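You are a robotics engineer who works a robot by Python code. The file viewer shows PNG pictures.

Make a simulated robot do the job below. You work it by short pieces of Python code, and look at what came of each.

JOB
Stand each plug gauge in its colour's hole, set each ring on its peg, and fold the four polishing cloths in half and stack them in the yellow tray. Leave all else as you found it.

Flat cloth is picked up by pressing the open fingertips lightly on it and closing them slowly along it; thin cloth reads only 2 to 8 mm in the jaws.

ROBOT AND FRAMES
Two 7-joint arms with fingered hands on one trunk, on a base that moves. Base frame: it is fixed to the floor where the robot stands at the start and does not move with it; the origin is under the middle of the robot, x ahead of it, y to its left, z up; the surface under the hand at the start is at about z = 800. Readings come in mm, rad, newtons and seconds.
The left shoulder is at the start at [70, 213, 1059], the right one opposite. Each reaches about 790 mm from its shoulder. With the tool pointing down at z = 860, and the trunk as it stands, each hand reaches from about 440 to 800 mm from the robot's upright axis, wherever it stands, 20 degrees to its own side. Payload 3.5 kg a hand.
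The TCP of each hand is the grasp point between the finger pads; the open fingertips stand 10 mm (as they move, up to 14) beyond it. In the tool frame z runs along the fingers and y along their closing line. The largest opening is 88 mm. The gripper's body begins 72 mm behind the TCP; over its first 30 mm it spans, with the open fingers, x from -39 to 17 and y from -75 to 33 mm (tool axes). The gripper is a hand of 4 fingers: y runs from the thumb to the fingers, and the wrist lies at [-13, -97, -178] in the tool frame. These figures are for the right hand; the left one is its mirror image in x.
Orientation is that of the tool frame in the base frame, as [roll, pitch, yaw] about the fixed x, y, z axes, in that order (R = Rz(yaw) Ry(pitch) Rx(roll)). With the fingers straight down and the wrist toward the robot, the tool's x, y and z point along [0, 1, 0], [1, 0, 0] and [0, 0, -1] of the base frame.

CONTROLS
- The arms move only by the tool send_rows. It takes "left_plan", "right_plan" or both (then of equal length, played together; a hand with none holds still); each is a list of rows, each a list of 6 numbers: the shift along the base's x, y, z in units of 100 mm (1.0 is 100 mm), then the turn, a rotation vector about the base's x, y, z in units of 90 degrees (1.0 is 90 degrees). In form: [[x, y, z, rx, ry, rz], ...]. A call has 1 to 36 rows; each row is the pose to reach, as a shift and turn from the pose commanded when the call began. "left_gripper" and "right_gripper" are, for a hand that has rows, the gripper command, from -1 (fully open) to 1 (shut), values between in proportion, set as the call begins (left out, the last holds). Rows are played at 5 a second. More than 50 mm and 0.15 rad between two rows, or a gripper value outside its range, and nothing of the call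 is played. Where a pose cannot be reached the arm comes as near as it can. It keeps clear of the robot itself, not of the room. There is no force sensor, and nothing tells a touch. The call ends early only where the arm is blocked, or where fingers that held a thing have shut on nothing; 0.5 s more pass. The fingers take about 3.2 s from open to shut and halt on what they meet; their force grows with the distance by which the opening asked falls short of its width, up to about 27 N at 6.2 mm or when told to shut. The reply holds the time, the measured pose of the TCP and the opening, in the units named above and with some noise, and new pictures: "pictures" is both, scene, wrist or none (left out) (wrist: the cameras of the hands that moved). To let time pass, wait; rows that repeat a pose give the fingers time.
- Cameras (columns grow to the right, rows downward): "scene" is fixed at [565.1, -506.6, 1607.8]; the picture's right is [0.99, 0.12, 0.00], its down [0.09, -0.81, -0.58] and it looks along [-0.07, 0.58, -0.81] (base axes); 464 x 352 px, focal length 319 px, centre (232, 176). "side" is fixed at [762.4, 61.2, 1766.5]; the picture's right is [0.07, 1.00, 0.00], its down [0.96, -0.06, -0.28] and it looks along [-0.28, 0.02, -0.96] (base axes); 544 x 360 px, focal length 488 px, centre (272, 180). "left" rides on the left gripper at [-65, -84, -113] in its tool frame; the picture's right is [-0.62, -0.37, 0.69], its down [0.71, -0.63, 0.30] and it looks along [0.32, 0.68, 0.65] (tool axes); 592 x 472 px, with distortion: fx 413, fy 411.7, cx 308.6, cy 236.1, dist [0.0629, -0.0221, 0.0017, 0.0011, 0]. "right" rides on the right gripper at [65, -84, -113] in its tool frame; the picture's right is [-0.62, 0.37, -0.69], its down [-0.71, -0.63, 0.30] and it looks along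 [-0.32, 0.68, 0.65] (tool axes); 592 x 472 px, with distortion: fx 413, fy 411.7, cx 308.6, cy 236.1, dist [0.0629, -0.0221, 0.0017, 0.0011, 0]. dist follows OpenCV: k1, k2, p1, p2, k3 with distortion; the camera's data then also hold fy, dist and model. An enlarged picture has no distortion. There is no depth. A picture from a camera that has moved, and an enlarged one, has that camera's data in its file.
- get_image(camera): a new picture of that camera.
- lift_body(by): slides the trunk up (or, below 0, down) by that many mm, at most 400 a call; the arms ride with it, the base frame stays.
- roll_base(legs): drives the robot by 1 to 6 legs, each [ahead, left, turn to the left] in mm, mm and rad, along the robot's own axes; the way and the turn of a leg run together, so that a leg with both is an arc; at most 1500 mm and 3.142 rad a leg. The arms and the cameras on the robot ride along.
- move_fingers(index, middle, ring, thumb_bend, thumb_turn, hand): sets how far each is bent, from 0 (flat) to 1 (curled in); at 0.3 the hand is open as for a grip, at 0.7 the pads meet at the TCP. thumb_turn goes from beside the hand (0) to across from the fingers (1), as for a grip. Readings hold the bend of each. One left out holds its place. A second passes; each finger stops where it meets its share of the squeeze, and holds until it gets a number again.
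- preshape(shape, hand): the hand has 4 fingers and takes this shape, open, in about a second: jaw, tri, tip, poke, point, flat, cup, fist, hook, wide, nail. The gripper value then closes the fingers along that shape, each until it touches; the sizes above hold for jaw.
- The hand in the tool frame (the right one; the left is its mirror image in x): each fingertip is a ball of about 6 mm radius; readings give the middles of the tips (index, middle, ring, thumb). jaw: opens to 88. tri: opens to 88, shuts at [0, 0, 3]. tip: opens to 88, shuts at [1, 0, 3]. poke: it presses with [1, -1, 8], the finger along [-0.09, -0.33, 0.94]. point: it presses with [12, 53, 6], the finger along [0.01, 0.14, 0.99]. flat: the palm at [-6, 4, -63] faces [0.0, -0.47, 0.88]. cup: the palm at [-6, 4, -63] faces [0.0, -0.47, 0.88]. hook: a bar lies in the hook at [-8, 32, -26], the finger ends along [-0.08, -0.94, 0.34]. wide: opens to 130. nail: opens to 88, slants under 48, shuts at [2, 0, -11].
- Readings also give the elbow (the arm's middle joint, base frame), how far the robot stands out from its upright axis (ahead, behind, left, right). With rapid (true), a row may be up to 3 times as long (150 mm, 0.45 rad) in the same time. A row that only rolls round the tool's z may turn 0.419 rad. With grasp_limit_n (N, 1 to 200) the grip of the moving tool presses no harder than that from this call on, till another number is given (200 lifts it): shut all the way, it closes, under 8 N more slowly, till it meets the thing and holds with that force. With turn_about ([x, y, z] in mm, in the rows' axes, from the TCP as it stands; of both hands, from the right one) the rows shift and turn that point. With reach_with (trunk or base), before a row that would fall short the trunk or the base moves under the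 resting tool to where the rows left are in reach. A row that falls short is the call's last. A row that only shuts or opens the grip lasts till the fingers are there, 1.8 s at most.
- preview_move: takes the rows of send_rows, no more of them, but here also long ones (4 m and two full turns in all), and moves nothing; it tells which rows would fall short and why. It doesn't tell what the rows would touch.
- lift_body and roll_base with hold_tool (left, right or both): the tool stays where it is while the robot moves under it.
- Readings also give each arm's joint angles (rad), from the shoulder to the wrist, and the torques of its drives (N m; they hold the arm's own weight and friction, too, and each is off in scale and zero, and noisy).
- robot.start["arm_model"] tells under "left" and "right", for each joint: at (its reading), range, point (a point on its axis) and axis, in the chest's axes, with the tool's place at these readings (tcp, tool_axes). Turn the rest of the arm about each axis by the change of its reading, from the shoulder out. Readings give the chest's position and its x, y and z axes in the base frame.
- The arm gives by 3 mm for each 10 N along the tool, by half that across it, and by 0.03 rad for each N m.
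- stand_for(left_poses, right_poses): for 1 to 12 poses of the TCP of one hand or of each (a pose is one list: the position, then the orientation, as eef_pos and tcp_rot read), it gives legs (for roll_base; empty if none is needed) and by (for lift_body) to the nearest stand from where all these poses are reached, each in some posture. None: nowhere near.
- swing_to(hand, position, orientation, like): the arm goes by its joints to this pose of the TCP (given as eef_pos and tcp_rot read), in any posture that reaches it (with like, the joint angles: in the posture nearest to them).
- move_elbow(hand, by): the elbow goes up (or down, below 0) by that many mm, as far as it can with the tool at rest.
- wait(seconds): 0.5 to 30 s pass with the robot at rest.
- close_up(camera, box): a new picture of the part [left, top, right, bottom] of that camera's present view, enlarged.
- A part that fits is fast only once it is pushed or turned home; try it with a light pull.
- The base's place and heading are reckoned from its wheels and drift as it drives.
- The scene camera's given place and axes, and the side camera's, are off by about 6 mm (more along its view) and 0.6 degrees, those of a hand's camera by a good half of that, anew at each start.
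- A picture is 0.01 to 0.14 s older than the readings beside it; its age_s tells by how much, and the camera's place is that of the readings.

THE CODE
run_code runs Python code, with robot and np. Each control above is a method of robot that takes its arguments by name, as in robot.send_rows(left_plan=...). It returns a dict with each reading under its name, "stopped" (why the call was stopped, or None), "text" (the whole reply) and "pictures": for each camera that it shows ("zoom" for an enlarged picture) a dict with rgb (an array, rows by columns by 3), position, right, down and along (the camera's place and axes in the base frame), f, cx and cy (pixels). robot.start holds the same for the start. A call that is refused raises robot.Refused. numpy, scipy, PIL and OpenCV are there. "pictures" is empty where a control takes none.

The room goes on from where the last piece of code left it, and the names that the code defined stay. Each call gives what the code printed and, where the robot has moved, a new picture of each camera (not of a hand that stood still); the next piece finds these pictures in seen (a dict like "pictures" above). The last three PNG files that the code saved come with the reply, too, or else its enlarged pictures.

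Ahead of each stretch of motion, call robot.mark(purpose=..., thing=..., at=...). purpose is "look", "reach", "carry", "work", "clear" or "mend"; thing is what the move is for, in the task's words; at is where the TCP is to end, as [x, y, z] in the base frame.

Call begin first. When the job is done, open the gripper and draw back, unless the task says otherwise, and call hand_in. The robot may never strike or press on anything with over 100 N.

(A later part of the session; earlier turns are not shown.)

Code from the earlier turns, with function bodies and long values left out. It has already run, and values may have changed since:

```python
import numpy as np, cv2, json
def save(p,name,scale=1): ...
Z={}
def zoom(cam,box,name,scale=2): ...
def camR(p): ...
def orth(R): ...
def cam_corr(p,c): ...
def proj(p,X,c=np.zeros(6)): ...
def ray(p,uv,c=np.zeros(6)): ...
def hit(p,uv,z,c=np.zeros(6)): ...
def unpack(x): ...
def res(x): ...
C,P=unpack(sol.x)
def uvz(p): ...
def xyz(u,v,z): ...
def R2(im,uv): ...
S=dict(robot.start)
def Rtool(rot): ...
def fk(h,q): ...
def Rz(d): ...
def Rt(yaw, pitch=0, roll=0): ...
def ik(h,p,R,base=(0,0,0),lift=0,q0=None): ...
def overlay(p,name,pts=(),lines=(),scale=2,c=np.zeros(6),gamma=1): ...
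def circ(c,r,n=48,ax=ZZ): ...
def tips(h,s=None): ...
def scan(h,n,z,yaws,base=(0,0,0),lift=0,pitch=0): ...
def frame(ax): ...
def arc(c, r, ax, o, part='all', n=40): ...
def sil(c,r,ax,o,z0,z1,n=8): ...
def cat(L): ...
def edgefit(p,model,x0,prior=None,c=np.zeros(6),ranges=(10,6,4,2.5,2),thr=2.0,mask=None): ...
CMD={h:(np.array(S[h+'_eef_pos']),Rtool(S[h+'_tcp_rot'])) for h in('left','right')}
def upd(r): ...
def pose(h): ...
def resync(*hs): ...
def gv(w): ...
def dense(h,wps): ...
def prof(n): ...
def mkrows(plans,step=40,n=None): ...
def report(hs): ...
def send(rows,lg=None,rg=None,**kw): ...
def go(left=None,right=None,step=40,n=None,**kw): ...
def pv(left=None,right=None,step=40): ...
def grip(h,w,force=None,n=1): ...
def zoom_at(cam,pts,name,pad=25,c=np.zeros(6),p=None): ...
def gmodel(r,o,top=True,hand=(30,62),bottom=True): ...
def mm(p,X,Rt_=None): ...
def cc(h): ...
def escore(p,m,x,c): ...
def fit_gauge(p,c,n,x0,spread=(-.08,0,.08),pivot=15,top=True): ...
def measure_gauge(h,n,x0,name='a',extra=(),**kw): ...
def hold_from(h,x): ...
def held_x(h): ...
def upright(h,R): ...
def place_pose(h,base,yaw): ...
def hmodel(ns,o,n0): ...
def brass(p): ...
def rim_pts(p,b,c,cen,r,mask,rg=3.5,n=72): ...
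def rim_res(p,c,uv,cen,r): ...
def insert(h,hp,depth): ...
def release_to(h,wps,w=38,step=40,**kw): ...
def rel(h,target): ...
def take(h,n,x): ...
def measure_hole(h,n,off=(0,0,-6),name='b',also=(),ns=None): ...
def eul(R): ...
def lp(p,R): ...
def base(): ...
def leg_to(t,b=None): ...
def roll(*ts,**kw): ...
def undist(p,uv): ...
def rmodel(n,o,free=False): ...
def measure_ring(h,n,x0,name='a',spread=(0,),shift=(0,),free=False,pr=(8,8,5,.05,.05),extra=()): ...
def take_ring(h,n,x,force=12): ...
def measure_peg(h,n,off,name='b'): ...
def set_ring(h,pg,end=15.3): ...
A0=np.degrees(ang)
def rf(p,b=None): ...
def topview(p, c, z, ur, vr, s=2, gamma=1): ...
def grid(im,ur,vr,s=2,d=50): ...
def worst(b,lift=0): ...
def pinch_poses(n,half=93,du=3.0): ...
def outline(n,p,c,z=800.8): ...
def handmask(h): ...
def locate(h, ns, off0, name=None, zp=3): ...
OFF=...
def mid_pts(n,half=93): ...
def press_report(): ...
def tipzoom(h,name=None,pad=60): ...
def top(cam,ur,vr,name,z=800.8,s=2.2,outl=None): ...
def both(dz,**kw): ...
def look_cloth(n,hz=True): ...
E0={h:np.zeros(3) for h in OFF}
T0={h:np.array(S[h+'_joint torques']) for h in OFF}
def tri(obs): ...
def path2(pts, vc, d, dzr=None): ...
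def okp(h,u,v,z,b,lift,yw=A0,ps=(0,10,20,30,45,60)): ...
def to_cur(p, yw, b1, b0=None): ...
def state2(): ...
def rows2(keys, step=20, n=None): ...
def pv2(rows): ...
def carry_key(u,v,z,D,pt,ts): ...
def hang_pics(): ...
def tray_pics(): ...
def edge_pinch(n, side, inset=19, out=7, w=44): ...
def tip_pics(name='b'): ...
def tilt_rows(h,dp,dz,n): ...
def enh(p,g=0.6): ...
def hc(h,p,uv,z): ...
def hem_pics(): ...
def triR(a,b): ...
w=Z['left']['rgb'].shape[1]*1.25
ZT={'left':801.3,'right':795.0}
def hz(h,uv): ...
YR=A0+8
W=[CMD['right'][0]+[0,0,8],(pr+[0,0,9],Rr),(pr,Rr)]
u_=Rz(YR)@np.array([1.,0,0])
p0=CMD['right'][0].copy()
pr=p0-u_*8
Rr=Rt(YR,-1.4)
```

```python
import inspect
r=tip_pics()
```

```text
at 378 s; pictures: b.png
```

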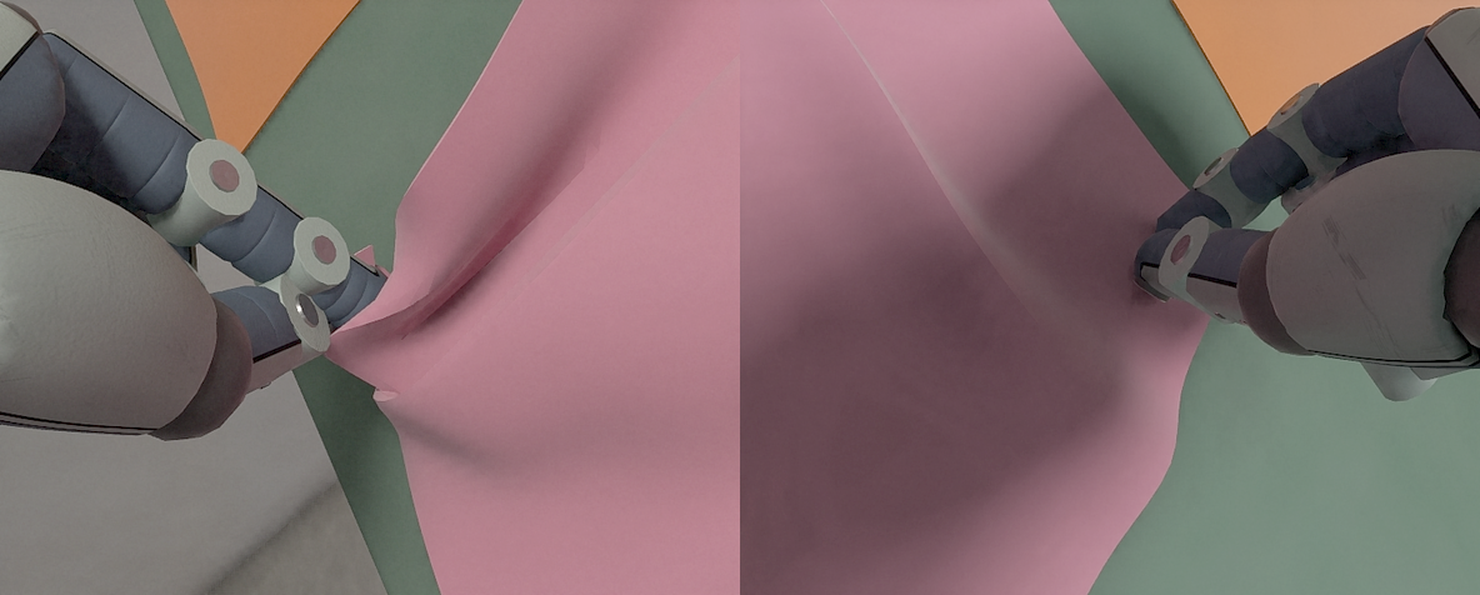

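```python
top('side',(340,930),(150,500),'a',s=2.2)
p=zoom_at('scene',[xyz(u,v,z) for u in(380,720) for v in(180,470) for z in (800,860)],'b',4,c=C['scene']);save((p['rgb']/255.)**0.7*255,'b.png',2.2)
r=robot.get_image(camera='right')['pictures']['right'];l=robot.get_image(camera='left')['pictures']['left']
save(np.hstack([(l['rgb']/255.)**0.6*255,(r['rgb']/255.)**0.6*255]),'c.png',1.3)
for k,v in S.items(): print(k,v)
```

```text
365.3, 806.5]
right_tcp_rot [-3.115, 0.002, 1.934]
right_grip_width 4.8
right_shape tip
right_bend [0.64, 1.0, 1.0, 0.7, 1.0]
right_fingertips [[1.3, 13.2, 2.1], [-7.2, -1.3, -48.4], [-21.5, -4.1, -55.2], [0.5, 5.6, 1.1]]
right_joint angles [1.881, -0.291, 1.126, 1.33, 0.948, 0.188, -0.262]
right_joint torques [12.24, 2.22, 4.59, -1.8, -0.04, -0.25, 0.1]
right_elbow [376.9, 102.2, 1132.1]
trunk travel left (down, up) [-623.0, 217.0]
robot x, y, heading [41.5, 206.0, -0.002]
stands out [540.0, 260.0, 550.0, 280.0]
chest position [44.5, 206.0, 1059.8]
chest axes [[1.0, 0.0026, -0.0029], [-0.0026, 1.0, -0.0021], [0.0029, 0.0021, 1.0]]
pictures {'scene': {'position': array([ 565.1, -506.6, 1607.8]), 'right': array([0.99, 0.12, 0.  ]), 'down': array([ 0.09, -0.81, -0.58]), 'along': array([-0.07,  0.58, -0.81]), 'f': 319.4, 'cx': 232.0, 'cy': 176.0, 'age_s': 0.027, 'rgb': array([[[ 18,  17,  12],
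        [ 24,  22,  17],
        [ 24,  22,  18],
        ...,
        [180, 182, 180],
        [180, 182, 180],
        [180, 182, 180]],

       [[ 22,  20,  16],
        [ 20,  18,  14],
        [ 18,  17,  12],
        ...,
        [180, 183, 181],
        [180, 182, 179],
        [179, 181, 179]],

       [[ 18,  17,  12],
        [ 18,  18,  13],
        [ 19,  18,  14],
        ...,
        [180, 183, 180],
        [180, 182, 179],
        [180, 182, 179]],

       ...,

       [[ 14,  22,  36],
        [ 15,  22,  37],
        [ 14,  21,  35],
        ...,
        [ 78,  81,  79],
        [ 81,  83,  81],
        [ 85,  88,  86]],

       [[ 16,  23,  37],
        [ 15,  22,  37],
        [ 14,  22,  35],
        ...,
        [ 81,  84,  82],
        [ 84,  87,  85],
        [ 88,  91,  90]],

       [[ 17,  24,  39],
        [ 15,  23,  37],
        [ 13,  22,  35],
        ...,
        [ 72,  76,  73],
        [ 77,  80,  77],
        [ 80,  84,  82]]], shape=(352, 464, 3), dtype=uint8)}, 'right': {'position': array([ 372.7,  -42.8, 1105.6]), 'right': array([ 0.37, -0.62,  0.69]), 'down': array([-0.63, -0.71, -0.3 ]), 'along': array([ 0.68, -0.33, -0.66]), 'f': 413.0, 'cx': 308.6, 'cy': 236.1, 'fy': 411.7, 'dist': array([ 0.06, -0.02,  0.  ,  0.  ,  0.  ]), 'model': 'radial', 'age_s': 0.038, 'rgb': array([[[154, 157, 135],
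        [ 96, 106,  86],
        [ 73,  90,  72],
        ...,
        [129, 130, 125],
        [129, 130, 126],
        [129, 130, 126]],

       [[194, 193, 171],
        [155, 159, 138],
        [ 97, 107,  89],
        ...,
        [128, 129, 125],
        [128, 129, 125],
        [127, 128, 124]],

       [[198, 194, 171],
        [194, 194, 171],
        [157, 161, 140],
        ...,
        [127, 129, 125],
        [127, 129, 124],
        [127, 128, 124]],

       ...,

       [[ 80, 105,  88],
        [ 80, 105,  87],
        [ 82, 106,  89],
        ...,
        [ 21,  21,  21],
        [ 21,  20,  20],
        [ 22,  22,  22]],

       [[ 76, 100,  84],
        [ 78, 102,  86],
        [ 81, 104,  88],
        ...,
        [ 22,  21,  21],
        [ 20,  20,  19],
        [ 20,  21,  20]],

       [[ 73,  97,  81],
        [ 75,  99,  83],
        [ 77, 100,  84],
        ...,
        [ 21,  21,  20],
        [ 21,  20,  20],
        [ 21,  20,  20]]], shape=(472, 592, 3), dtype=uint8)}, 'left': {'position': array([ 352. ,  206.4, 1142.9]), 'right': array([-0.37, -0.62, -0.69]), 'down': array([-0.63,  0.71, -0.3 ]), 'along': array([ 0.68,  0.32, -0.66]), 'f': 413.0, 'cx': 308.6, 'cy': 236.1, 'fy': 411.7, 'dist': array([ 0.06, -0.02,  0.  ,  0.  ,  0.  ]), 'model': 'radial', 'age_s': 0.037, 'rgb': array([[[138, 134, 129],
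        [141, 135, 130],
        [142, 137, 132],
        ...,
        [ 61,  75,  60],
        [ 60,  76,  61],
        [ 57,  73,  60]],

       [[138, 133, 127],
        [140, 135, 130],
        [141, 136, 131],
        ...,
        [ 63,  78,  63],
        [ 61,  77,  62],
        [ 60,  74,  61]],

       [[141, 137, 131],
        [141, 136, 131],
        [141, 137, 132],
        ...,
        [ 62,  79,  63],
        [ 62,  77,  63],
        [ 61,  75,  62]],

       ...,

       [[ 20,  24,  26],
        [ 17,  22,  24],
        [ 19,  24,  27],
        ...,
        [153,  98, 107],
        [137,  95,  99],
        [108,  77,  77]],

       [[ 19,  22,  26],
        [ 17,  21,  25],
        [ 20,  24,  27],
        ...,
        [156,  93, 106],
        [155,  97, 108],
        [147,  95, 102]],

       [[ 19,  23,  27],
        [ 18,  22,  26],
        [ 17,  21,  24],
        ...,
        [159,  92, 106],
        [158,  92, 105],
        [159,  96, 106]]], shape=(472, 592, 3), dtype=uint8)}, 'side': {'position': array([ 762.4,   61.2, 1766.5]), 'right': array([0.07, 1.  , 0.  ]), 'down': array([ 0.96, -0.06, -0.28]), 'along': array([-0.28,  0.02, -0.96]), 'f': 487.8, 'cx': 272.0, 'cy': 180.0, 'age_s': 0.027, 'rgb': array([[[ 15,  25,  41],
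        [ 19,  29,  46],
        [ 21,  31,  49],
        ...,
        [ 68,  70,  66],
        [ 68,  68,  65],
        [ 68,  67,  65]],

       [[ 14,  26,  44],
        [ 15,  27,  45],
        [ 15,  27,  45],
        ...,
        [ 69,  70,  66],
        [ 69,  68,  66],
        [ 67,  66,  66]],

       [[ 14,  27,  44],
        [ 13,  26,  42],
        [ 13,  25,  43],
        ...,
        [ 69,  67,  65],
        [ 68,  65,  63],
        [ 68,  65,  65]],

       ...,

       [[ 51,  68,  57],
        [ 54,  69,  57],
        [ 56,  69,  60],
        ...,
        [ 94,  93,  91],
        [ 98,  98,  94],
        [ 98,  98,  92]],

       [[ 50,  66,  54],
        [ 51,  68,  56],
        [ 53,  70,  59],
        ...,
        [102, 101,  99],
        [106, 106, 102],
        [110, 108, 104]],

       [[ 53,  69,  56],
        [ 53,  70,  58],
        [ 55,  73,  61],
        ...,
        [105, 104, 100],
        [108, 108, 105],
        [113, 111, 110]]], shape=(360, 544, 3), dtype=uint8)}}
arm_model {'left': {'at': [2.96392, -0.35692, -0.7025, 2.19737, -0.75241, -0.2878, -0.07487], 'range': [[-1.15192, 2.96706], [-0.40143, 2.56563], [-2.56563, 2.56563], [0.03491, 2.51327], [-1.46608, 1.46608], [-2.00713, 2.00713], [-3.00197, 3.00197]], 'point': [[67.5, 145.5, 0.3], [67.5, 213.0, 0.3], [82.0, 182.0, 82.0], [138.6, 127.4, 275.1], [276.6, 283.6, 194.4], [334.5, 284.9, 151.1], [367.4, 284.8, 107.1]], 'axis': [[0.0, -1.0, 0.0001], [-0.9847, 0.0, 0.1744], [-0.1634, 0.3493, -0.9226], [-0.5898, 0.7151, 0.3752], [0.5961, 0.072, 0.7997], [0.0583, -0.9972, 0.0464], [-0.5987, 0.0023, 0.801]], 'slides': [False, False, False, False, False, False, False], 'tcp': [430.7, 271.9, -27.1], 'tool_axes': [[0.0016, 1.0, -0.0017], [1.0, -0.0016, -0.0039], [-0.0039, -0.0017, -1.0]]}, 'right':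 {'at': [2.6447, 0.42254, 0.9697, 2.15112, 1.02241, -0.11781, 0.07121], 'range': [[-1.15192, 2.96706], [-0.40143, 2.56563], [-2.56563, 2.56563], [0.03491, 2.51327], [-1.46608, 1.46608], [-2.00713, 2.00713], [-3.00197, 3.00197]], 'point': [[67.5, -145.3, 0.3], [67.5, -212.8, 0.3], [105.9, -249.1, 71.4], [214.3, -312.1, 238.1], [304.6, -120.8, 165.8], [354.4, -120.5, 113.4], [387.4, -120.6, 69.4]], 'axis': [[0.0, -1.0, 0.0001], [0.8802, 0.0, -0.4747], [0.4329, -0.4101, 0.8028], [-0.6158, 0.5158, 0.5956], [-0.723, -0.0695, -0.6874], [0.0538, -0.9976, 0.0442], [0.5991, -0.0032, -0.8007]], 'slides': [False, False, False, False, False, False, False], 'tcp': [450.7, -108.4, -64.8], 'tool_axes': [[0.0031, 1.0, -0.0016], [1.0, -0.0031, -0.0034], [-0.0034, -0.0016, -1.0]]}}
right joints allow a turn about the tool's z of [0.349, -1.745]
left joints allow a turn about the tool's z of [3.84, -4.014]
stopped in row 1 (left hand) the held thing left the tool; the commanded pose is now the measured one
stopped in row 1 (right hand) the held thing left the tool; the commanded pose is now the measured one
stopped in row 3 (right hand) the held thing left the tool; the commanded pose is now the measured one
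stopped in row 2 (right hand) the held thing left the tool; the commanded pose is now the measured one
at 378 s; pictures: a.png, b.png, c.png
```

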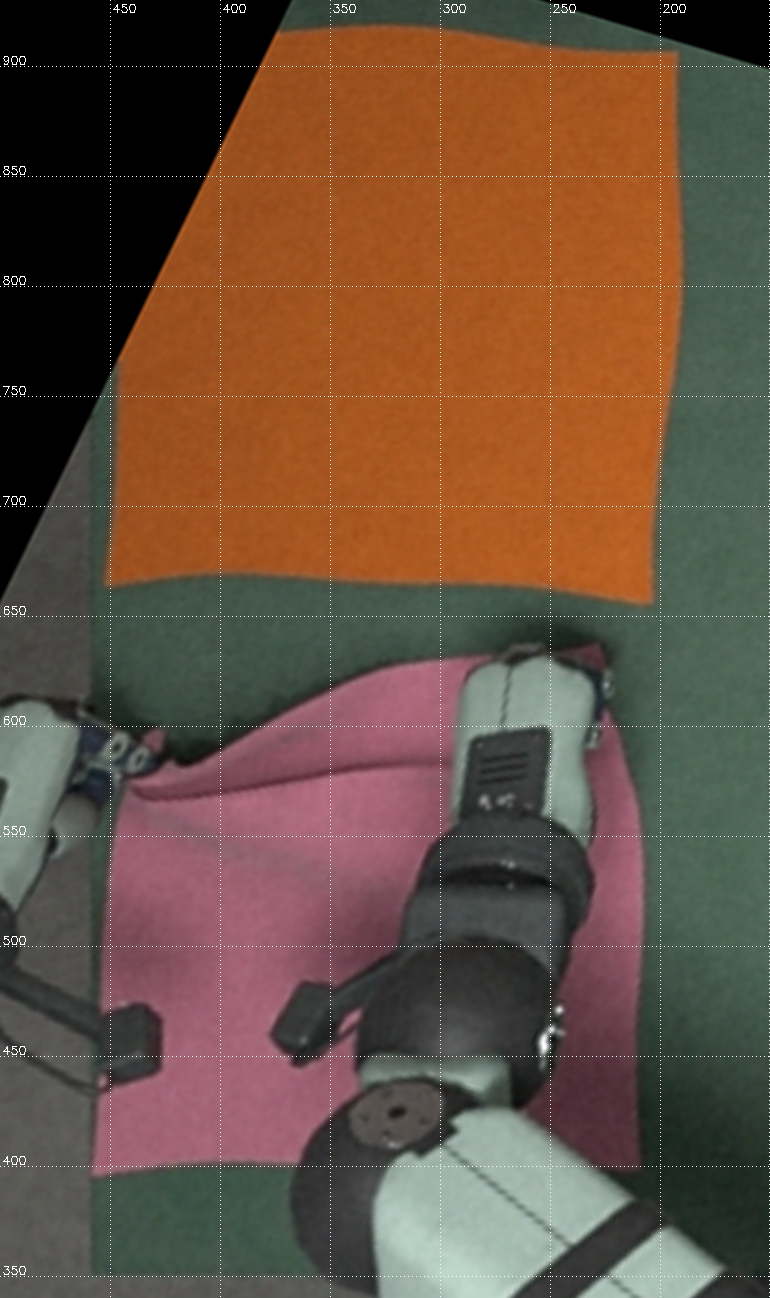

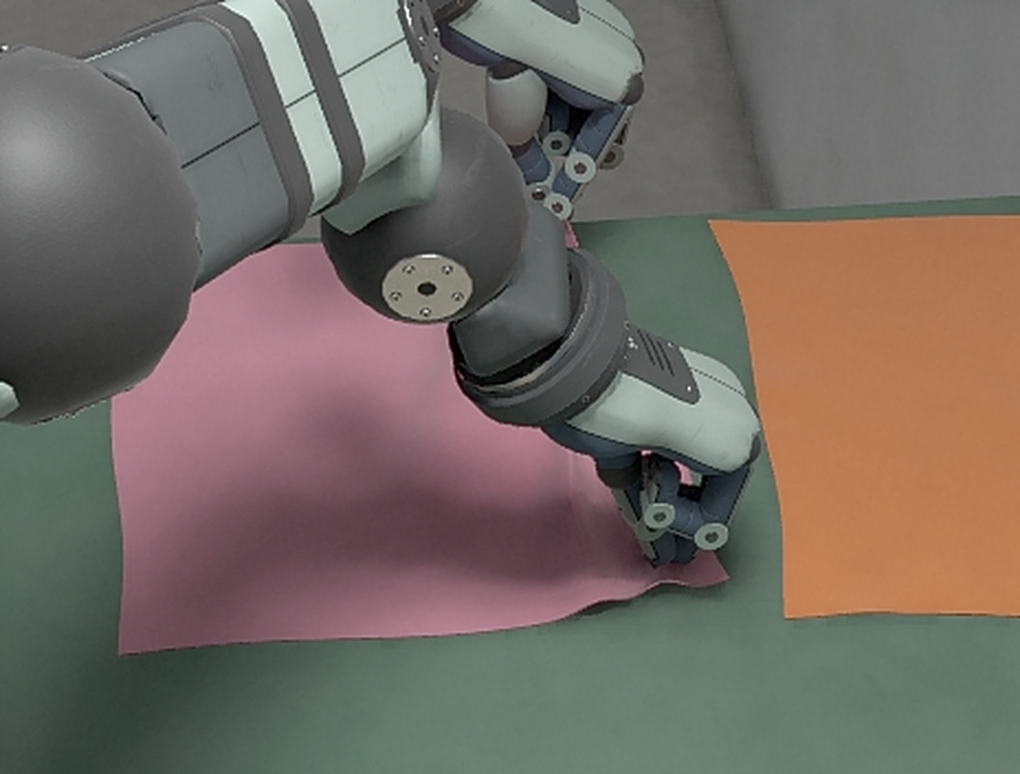

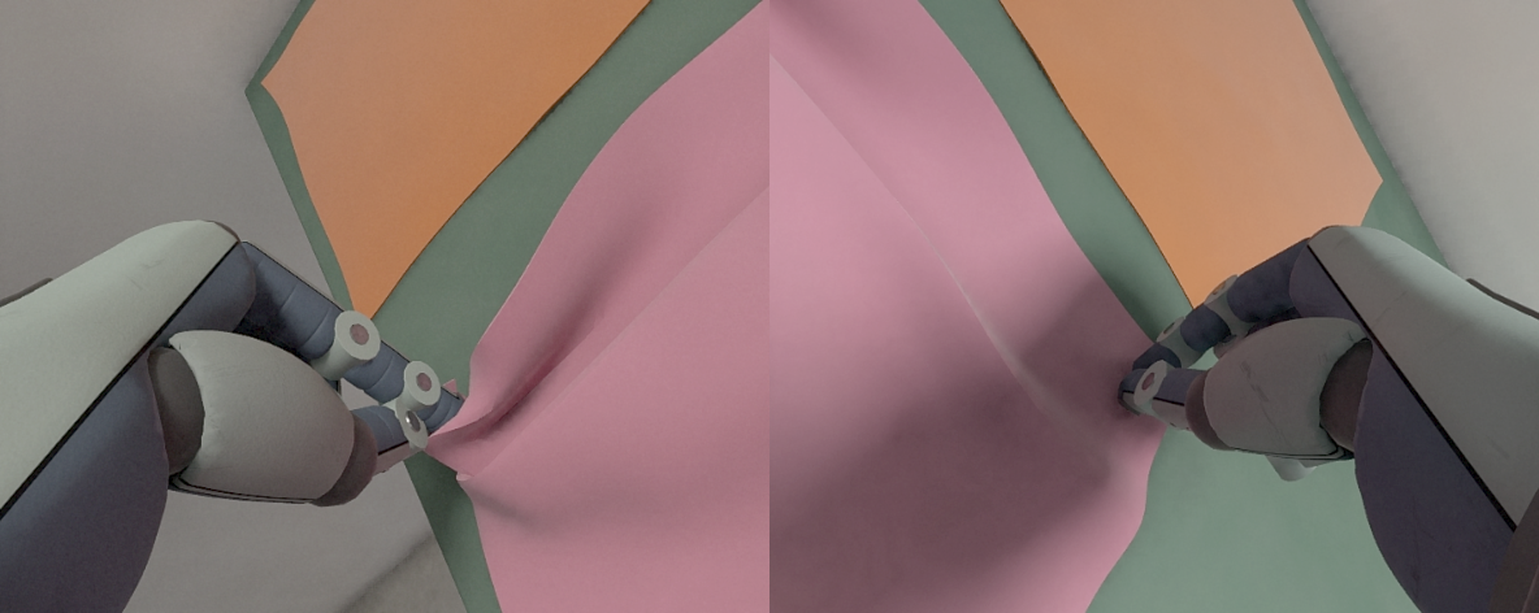

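```python
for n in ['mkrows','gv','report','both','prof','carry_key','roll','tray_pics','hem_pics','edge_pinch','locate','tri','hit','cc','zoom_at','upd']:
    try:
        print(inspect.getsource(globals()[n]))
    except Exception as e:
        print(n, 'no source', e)
print(w, ZT, E0, T0)
for px in [(1050,0),(1120,100),(1185,188),(1205,325),(1182,390),(1172,460),(1090,595),(960,215),(1010,285),(1070,340),(1120,385)]:
    print(px,hz('right',px))
print(uvz(pose('right')[0]),[uvz(t) for t in tips('right')])
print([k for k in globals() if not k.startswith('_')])
```

```text
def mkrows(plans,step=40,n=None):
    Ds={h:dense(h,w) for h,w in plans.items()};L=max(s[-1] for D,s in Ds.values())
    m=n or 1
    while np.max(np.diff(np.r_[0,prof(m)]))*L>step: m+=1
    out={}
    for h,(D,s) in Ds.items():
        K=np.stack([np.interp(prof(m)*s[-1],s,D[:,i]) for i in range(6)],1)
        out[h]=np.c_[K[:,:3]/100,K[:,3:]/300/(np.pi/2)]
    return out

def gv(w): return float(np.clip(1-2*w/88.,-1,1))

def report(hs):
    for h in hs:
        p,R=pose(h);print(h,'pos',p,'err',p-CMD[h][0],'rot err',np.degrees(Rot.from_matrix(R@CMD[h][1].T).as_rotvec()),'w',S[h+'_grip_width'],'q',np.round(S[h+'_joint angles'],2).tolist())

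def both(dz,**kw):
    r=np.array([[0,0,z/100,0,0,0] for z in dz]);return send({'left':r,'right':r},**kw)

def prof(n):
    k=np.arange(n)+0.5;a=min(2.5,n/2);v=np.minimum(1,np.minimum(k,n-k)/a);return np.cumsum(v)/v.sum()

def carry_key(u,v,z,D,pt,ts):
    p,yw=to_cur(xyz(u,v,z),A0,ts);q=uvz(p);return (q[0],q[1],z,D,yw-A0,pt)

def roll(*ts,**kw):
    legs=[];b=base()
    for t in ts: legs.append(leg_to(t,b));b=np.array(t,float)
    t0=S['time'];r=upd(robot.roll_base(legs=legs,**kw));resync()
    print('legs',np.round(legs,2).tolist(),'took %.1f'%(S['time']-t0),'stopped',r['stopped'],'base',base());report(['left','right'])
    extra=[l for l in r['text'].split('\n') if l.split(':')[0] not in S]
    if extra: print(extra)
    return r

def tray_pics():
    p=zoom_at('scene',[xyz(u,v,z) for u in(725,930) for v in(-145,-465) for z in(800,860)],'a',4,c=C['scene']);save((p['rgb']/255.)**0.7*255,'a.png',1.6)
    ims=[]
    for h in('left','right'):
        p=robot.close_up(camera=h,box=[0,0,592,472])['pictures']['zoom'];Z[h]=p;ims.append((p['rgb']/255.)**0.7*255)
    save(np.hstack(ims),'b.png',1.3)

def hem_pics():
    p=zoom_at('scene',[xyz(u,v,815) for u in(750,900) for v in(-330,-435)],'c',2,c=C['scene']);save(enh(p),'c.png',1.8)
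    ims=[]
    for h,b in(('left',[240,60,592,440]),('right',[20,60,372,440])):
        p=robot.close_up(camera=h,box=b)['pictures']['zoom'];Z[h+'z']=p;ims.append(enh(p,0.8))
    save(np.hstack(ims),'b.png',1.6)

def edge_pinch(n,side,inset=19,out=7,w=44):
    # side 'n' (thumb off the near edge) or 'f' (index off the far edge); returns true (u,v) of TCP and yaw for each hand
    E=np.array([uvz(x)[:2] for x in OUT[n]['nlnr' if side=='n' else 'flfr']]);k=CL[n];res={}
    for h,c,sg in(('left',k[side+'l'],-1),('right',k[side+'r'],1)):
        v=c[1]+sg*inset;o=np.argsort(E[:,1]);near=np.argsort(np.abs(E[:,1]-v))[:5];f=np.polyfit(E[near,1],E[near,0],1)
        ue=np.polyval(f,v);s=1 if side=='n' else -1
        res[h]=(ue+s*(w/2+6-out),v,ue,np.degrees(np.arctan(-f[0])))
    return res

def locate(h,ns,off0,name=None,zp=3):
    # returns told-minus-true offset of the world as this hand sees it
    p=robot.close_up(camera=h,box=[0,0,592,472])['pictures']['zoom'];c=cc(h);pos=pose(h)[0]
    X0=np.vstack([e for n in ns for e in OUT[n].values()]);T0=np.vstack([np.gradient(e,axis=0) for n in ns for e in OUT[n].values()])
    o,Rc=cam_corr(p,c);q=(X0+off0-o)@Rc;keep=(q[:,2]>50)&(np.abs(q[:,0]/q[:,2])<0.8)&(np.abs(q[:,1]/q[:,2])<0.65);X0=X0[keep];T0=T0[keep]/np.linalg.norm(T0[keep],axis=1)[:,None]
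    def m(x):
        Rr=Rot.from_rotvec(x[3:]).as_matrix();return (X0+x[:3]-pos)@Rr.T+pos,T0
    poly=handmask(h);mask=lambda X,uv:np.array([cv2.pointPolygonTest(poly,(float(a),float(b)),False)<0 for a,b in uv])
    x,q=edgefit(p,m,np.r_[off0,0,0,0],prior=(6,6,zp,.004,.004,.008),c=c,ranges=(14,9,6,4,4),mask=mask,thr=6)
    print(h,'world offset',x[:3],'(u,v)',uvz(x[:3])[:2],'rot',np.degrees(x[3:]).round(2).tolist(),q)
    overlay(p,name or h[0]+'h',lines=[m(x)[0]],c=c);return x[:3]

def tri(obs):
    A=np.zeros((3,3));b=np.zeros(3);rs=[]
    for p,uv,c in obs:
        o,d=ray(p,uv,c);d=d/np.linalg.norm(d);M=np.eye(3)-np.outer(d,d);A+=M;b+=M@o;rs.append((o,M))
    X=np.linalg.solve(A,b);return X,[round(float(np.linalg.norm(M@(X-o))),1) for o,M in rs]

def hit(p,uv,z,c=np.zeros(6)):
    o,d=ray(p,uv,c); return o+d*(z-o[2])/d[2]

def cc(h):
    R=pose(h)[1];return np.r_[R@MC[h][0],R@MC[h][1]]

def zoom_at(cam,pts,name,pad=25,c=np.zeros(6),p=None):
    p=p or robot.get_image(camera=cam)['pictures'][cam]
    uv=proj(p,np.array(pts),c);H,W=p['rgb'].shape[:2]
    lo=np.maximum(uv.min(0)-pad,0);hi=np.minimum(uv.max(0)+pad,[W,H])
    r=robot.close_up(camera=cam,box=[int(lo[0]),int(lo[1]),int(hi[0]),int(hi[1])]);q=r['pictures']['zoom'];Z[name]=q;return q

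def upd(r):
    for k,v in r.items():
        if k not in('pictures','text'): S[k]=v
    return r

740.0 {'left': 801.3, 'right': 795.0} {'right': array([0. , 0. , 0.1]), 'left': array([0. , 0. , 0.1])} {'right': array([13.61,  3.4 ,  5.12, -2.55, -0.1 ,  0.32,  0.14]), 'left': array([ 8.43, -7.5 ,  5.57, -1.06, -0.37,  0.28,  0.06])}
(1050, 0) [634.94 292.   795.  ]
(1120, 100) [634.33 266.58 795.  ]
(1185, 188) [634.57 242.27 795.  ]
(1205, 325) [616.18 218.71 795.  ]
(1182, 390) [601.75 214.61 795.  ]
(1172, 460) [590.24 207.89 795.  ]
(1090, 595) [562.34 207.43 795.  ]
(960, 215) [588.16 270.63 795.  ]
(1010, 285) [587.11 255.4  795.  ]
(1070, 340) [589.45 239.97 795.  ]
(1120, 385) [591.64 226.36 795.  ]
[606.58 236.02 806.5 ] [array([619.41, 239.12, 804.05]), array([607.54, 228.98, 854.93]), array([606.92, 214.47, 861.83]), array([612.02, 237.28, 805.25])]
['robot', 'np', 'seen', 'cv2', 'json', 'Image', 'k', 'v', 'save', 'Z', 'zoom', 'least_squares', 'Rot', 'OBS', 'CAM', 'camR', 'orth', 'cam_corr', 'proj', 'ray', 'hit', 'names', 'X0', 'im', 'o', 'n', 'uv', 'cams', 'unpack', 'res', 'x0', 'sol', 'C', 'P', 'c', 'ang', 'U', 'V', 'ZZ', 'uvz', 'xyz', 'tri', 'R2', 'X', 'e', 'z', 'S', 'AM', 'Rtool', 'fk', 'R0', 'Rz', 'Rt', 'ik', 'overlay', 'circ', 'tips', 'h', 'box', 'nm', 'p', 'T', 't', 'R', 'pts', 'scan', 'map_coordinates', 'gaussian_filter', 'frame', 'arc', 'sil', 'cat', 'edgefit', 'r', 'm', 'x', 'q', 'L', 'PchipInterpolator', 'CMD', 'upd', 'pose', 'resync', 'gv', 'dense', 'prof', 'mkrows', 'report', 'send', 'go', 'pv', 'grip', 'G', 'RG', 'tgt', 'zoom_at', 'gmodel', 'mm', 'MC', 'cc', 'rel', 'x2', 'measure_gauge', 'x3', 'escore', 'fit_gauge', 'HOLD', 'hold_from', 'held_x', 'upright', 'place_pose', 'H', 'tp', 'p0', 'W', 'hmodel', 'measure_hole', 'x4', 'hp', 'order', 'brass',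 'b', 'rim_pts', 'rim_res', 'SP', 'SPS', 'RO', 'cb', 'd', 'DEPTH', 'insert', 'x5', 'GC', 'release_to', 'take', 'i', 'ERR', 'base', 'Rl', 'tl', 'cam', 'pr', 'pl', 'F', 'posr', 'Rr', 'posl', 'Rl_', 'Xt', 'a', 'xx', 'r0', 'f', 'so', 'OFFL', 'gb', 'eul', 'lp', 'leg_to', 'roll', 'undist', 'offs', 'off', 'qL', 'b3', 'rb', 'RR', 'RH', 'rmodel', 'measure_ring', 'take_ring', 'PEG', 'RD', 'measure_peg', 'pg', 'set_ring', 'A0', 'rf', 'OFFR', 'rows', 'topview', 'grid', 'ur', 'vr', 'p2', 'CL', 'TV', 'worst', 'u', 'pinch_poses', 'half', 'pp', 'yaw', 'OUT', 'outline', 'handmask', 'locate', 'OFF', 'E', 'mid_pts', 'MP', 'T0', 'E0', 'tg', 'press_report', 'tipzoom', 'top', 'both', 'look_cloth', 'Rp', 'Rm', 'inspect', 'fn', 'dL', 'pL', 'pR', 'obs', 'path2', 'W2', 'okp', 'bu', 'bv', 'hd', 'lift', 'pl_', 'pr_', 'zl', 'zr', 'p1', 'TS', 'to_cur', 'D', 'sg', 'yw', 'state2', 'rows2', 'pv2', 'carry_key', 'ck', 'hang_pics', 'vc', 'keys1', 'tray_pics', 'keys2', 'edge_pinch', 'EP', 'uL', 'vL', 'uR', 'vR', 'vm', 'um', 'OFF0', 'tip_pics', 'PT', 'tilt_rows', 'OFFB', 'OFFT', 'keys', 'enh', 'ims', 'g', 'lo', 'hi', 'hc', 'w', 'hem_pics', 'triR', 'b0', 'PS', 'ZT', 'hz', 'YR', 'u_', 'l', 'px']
at 378 s; pictures: none, as the robot has not moved
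```

```python
resync('right')
YR=A0+2
tgt_=xyz(597.5,235,806.3)
robot.mark(purpose='mend',thing='pink polishing cloth',at=tgt_.tolist())
Rr_=Rt(YR,-0.35)
go(right=[(xyz(605,236,820),Rr_),(xyz(597.5,235,820),Rr_)],n=5,rg=42)
T0['right']=np.array(S['right_joint torques']);E0['right']=pose('right')[0]-CMD['right'][0]
print(S['right_fingertips'],[uvz(t) for t in tips('right')])
go(right=[(tgt_,Rr_)],n=4)
print('rise',pose('right')[0]-CMD['right'][0]-E0['right'],np.array(S['right_joint torques'])-T0['right'],S['right_fingertips'],[uvz(t) for t in tips('right')])
tip_pics()
```

```text
t 378.8 rows 5 stopped None
right pos [529.8 362.2 819.8] err [-0.28 -0.08 -0.2 ] rot err [ 0.12 -0.24  0.2 ] w 41.1 q [1.92, -0.3, 1.16, 1.38, 1.04, 0.23, -0.11]
[[-0.7, 26.4, 2.1], [-7.3, -2.7, -39.0], [-20.6, -5.8, -46.2], [-0.4, -29.0, 2.4]] [array([623.61, 235.3 , 817.66]), array([594.86, 227.55, 858.8 ]), array([592.28, 214.13, 865.99]), array([568.24, 233.47, 817.45])]
t 380.1 rows 4 stopped None
right pos [529.7 362.3 807.5] err [-0.38  0.02  1.2 ] rot err [ 0.2  -0.09  0.2 ] w 41.3 q [1.89, -0.31, 1.14, 1.37, 1.03, 0.24, -0.11]
rise [-0.1  0.1  1.4] [-1.89 -0.74 -0.97  0.6   0.09 -0.38 -0.06] [[-0.7, 26.4, 2.1], [-7.3, -2.7, -39.0], [-20.6, -5.8, -46.2], [-0.4, -29.0, 2.4]] [array([623.53, 235.42, 805.3 ]), array([594.86, 227.59, 846.49]), array([592.3 , 214.16, 853.66]), array([568.16, 233.6 , 805.2 ])]
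at 380 s; pictures: scene, right, side, b.png
```

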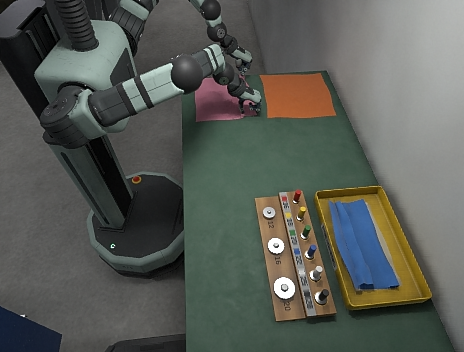

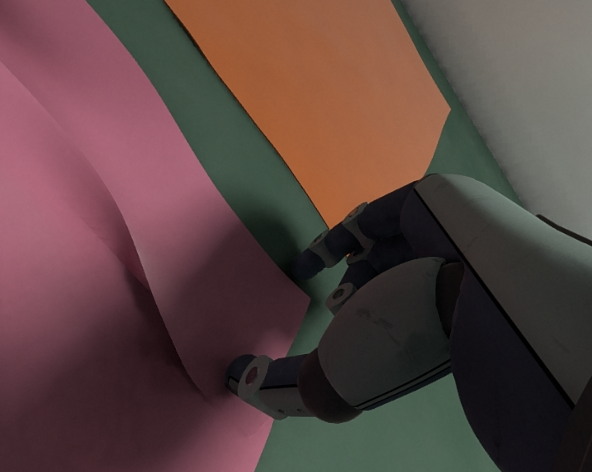

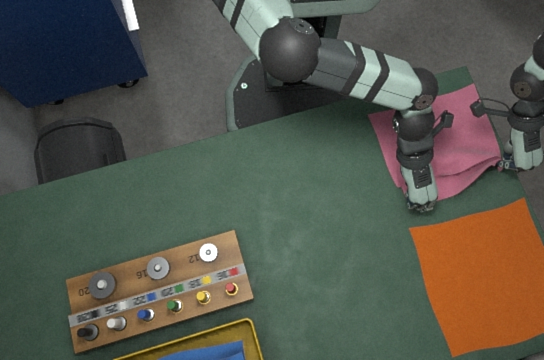

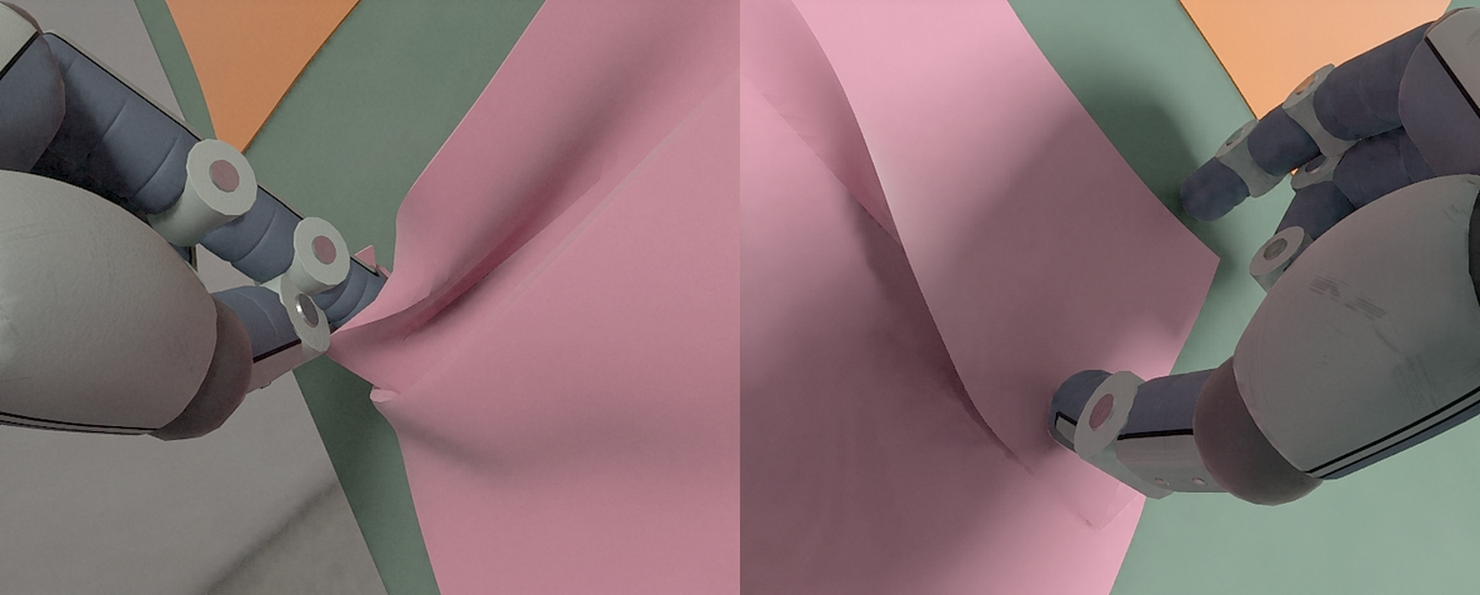

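```python
for px in [(1008,0),(1100,130),(1180,222),(1218,258),(1180,338),(1140,520),(1110,595),(900,240),(970,405),(1030,470)]:
    print(px,hz('right',px))
p=zoom_at('scene',[xyz(u,v,z) for u in(530,660) for v in(200,290) for z in (800,830)],'a',2,c=C['scene']);save(enh(p),'a.png',2.4)
p=robot.close_up(camera='right',box=[230,220,380,340])['pictures']['zoom'];save(enh(p,0.6),'c.png',1.6)
```

```text
(1008, 0) [624.06 293.37 795.  ]
(1100, 130) [619.71 261.44 795.  ]
(1180, 222) [619.57 234.34 795.  ]
(1218, 258) [620.98 221.56 795.  ]
(1180, 338) [598.97 220.14 795.  ]
(1140, 520) [565.61 208.93 795.  ]
(1110, 595) [552.52 207.57 795.  ]
(900, 240) [571.91 275.73 795.  ]
(970, 405) [560.03 248.83 795.  ]
(1030, 470) [558.88 233.27 795.  ]
at 380 s; pictures: a.png, c.png
```

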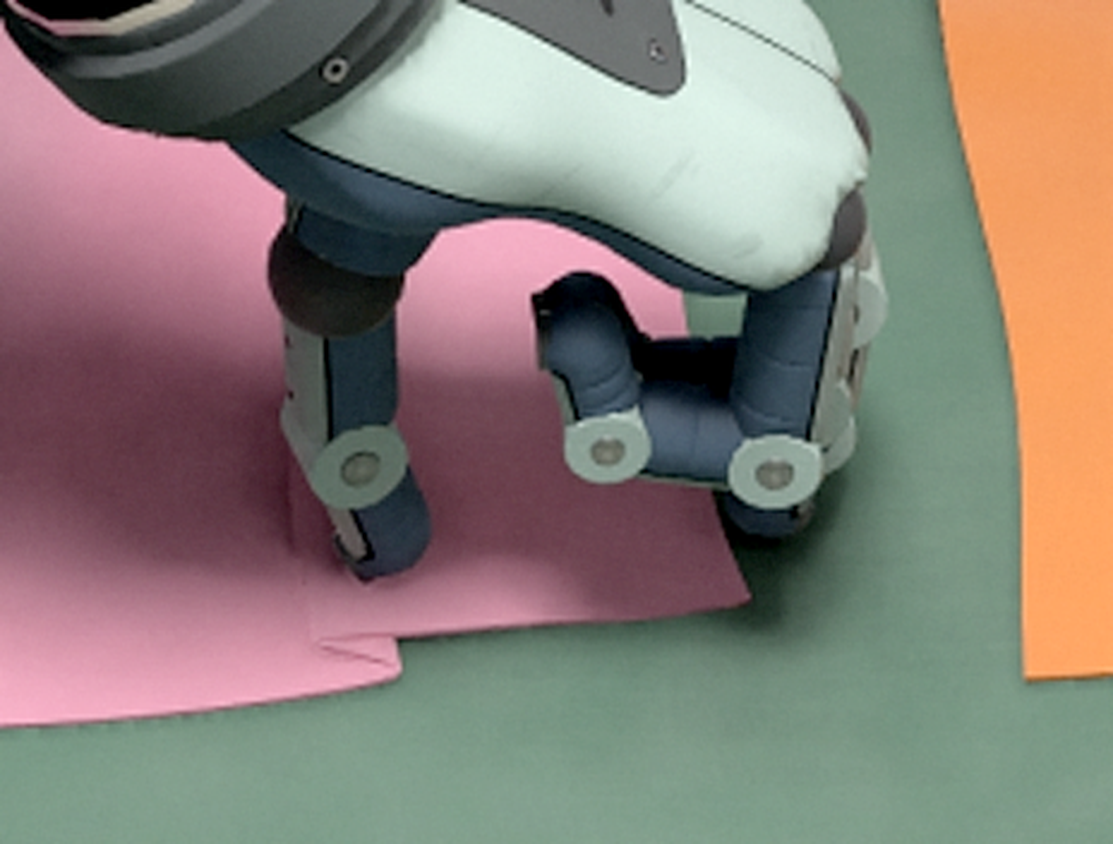

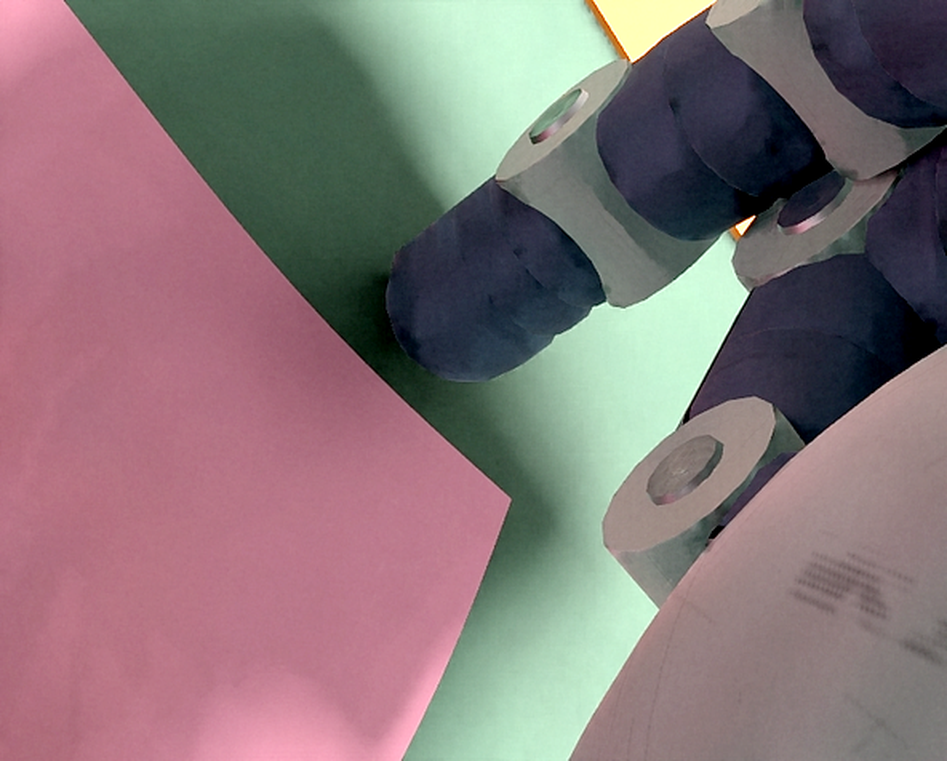

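```python
robot.mark(purpose='mend',thing='pink polishing cloth',at=CMD['right'][0].tolist())
send({'right':tilt_rows('right',-1.05,-0.4,9)},rg=0)
print('rise',pose('right')[0]-CMD['right'][0]-E0['right'],S['right_fingertips'],[uvz(t) for t in tips('right')])
tip_pics()
p=zoom_at('scene',[xyz(u,v,z) for u in(530,660) for v in(200,290) for z in (800,830)],'a',2,c=C['scene']);save(enh(p),'a.png',2.0)
```

```text
t 382.4 rows 9 stopped None
right pos [530.6 362.  807.8] err [ 0.52 -0.28  1.9 ] rot err [ 0.28 -0.09  0.09] w 0.0 q [1.89, -0.31, 1.14, 1.35, 1.03, 0.22, -0.13]
rise [ 0.8 -0.2  2.1] [[2.5, 2.4, 3.2], [-7.3, -2.7, -39.0], [-20.6, -5.8, -46.2], [0.3, -5.7, 3.5]] [array([600.18, 237.21, 804.56]), array([596.36, 227.05, 846.81]), array([593.91, 213.62, 854.01]), array([592.16, 234.72, 804.43])]
at 382 s; pictures: scene, right, side, b.png, a.png
```

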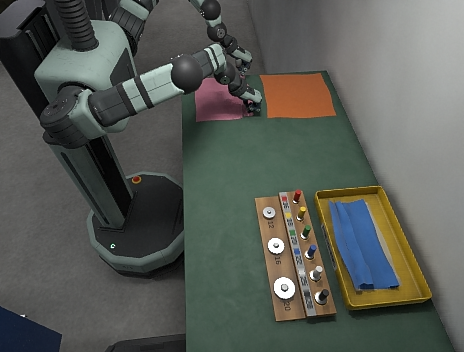

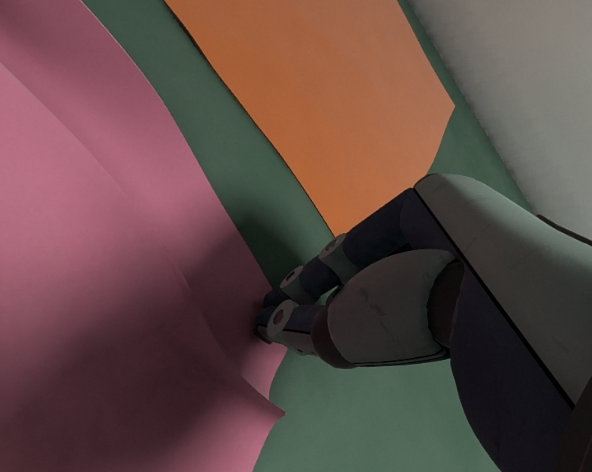

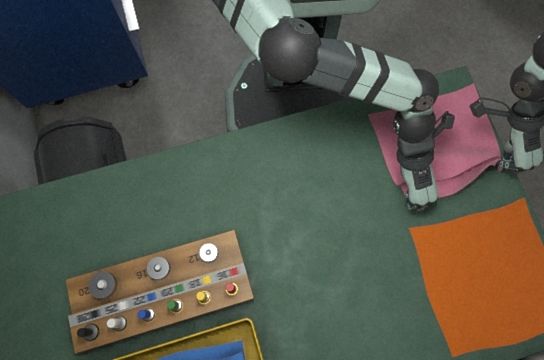

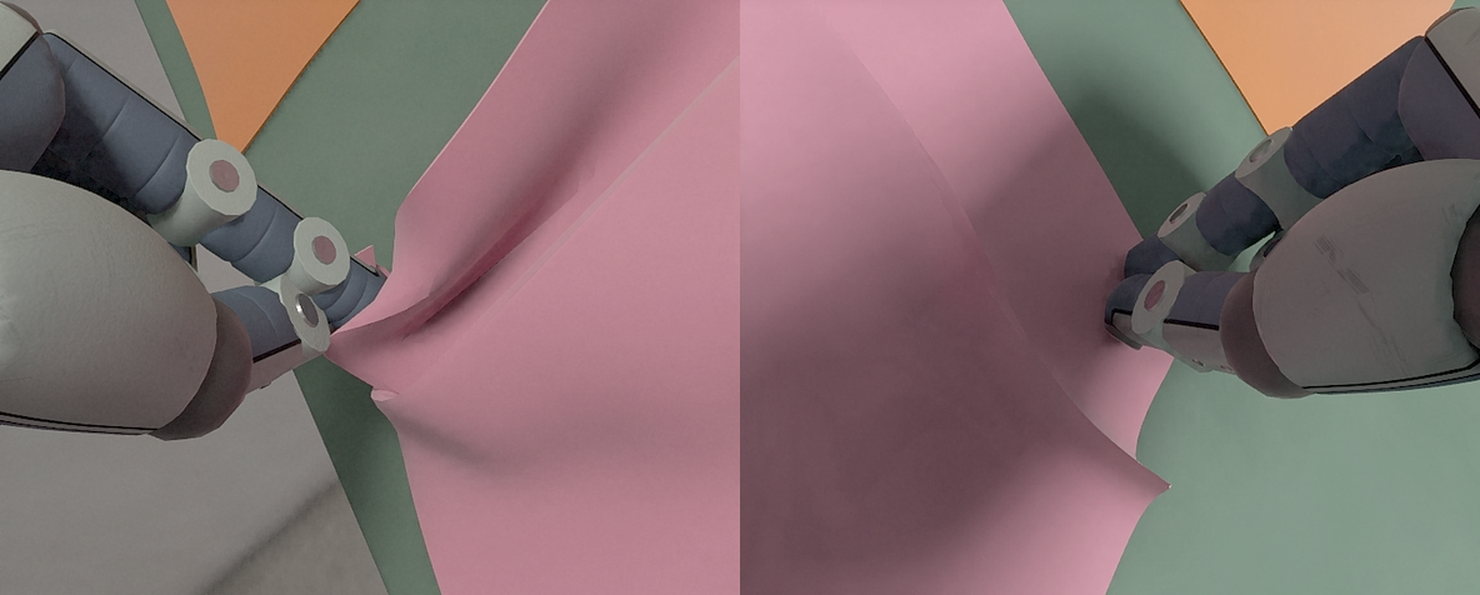

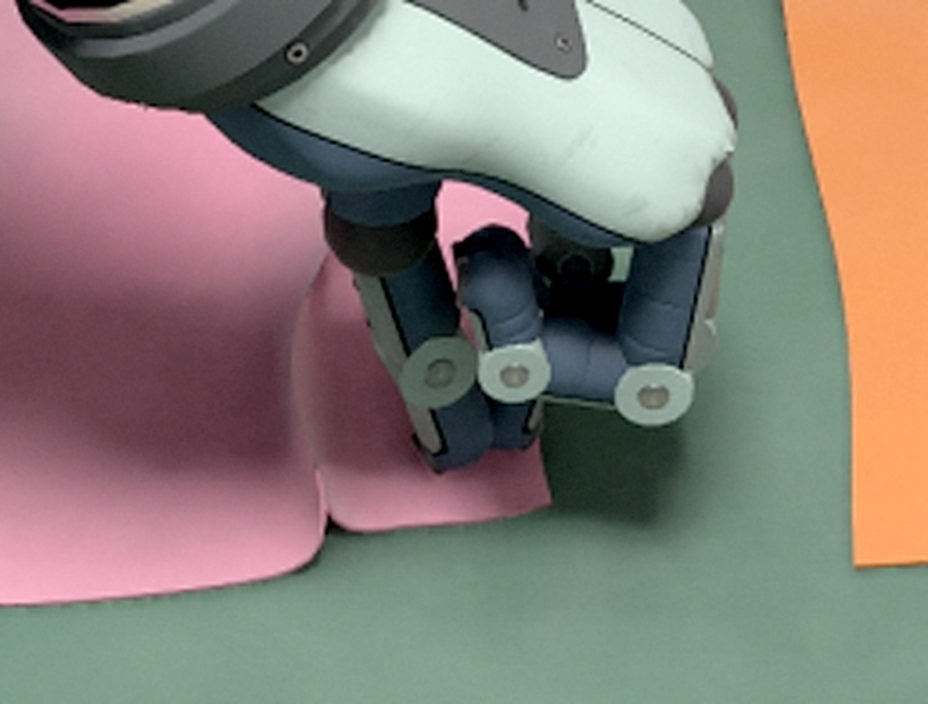

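```python
import time
print(uvz(pose('left')[0]-OFF['left']),uvz(pose('right')[0]-OFF['right']))
tl_=xyz(590,404,932)+OFF['left']
robot.mark(purpose='mend',thing='pink polishing cloth',at=tl_.tolist())
go(left=[(xyz(594,420,885)+OFF['left'],CMD['left'][1]),(tl_,CMD['left'][1])],step=22)
p=zoom_at('scene',[xyz(u,v,z) for u in(480,670) for v in(200,420) for z in (800,900)],'a',2,c=C['scene']);save(enh(p),'a.png',2.0)
ims=[]
for h in('left','right'):
    p=robot.close_up(camera=h,box=[0,0,592,472])['pictures']['zoom'];Z[h]=p;ims.append((p['rgb']/255.)**0.6*255)
save(np.hstack(ims),'b.png',1.25)
top('side',(340,700),(150,500),'c',s=2.2)
```

```text
[595.91 429.01 825.97] [598.   236.25 810.16]
t 384.4 rows 8 stopped None
left pos [488.7 519.1 936.2] err [-0.31  0.7  -0.33] rot err [0.15 0.1  0.  ] w 0.0 q [2.79, 0.97, 0.55, 2.26, 1.1, 0.13, -0.27]
at 385 s; pictures: scene, left, side, a.png, b.png, c.png
```

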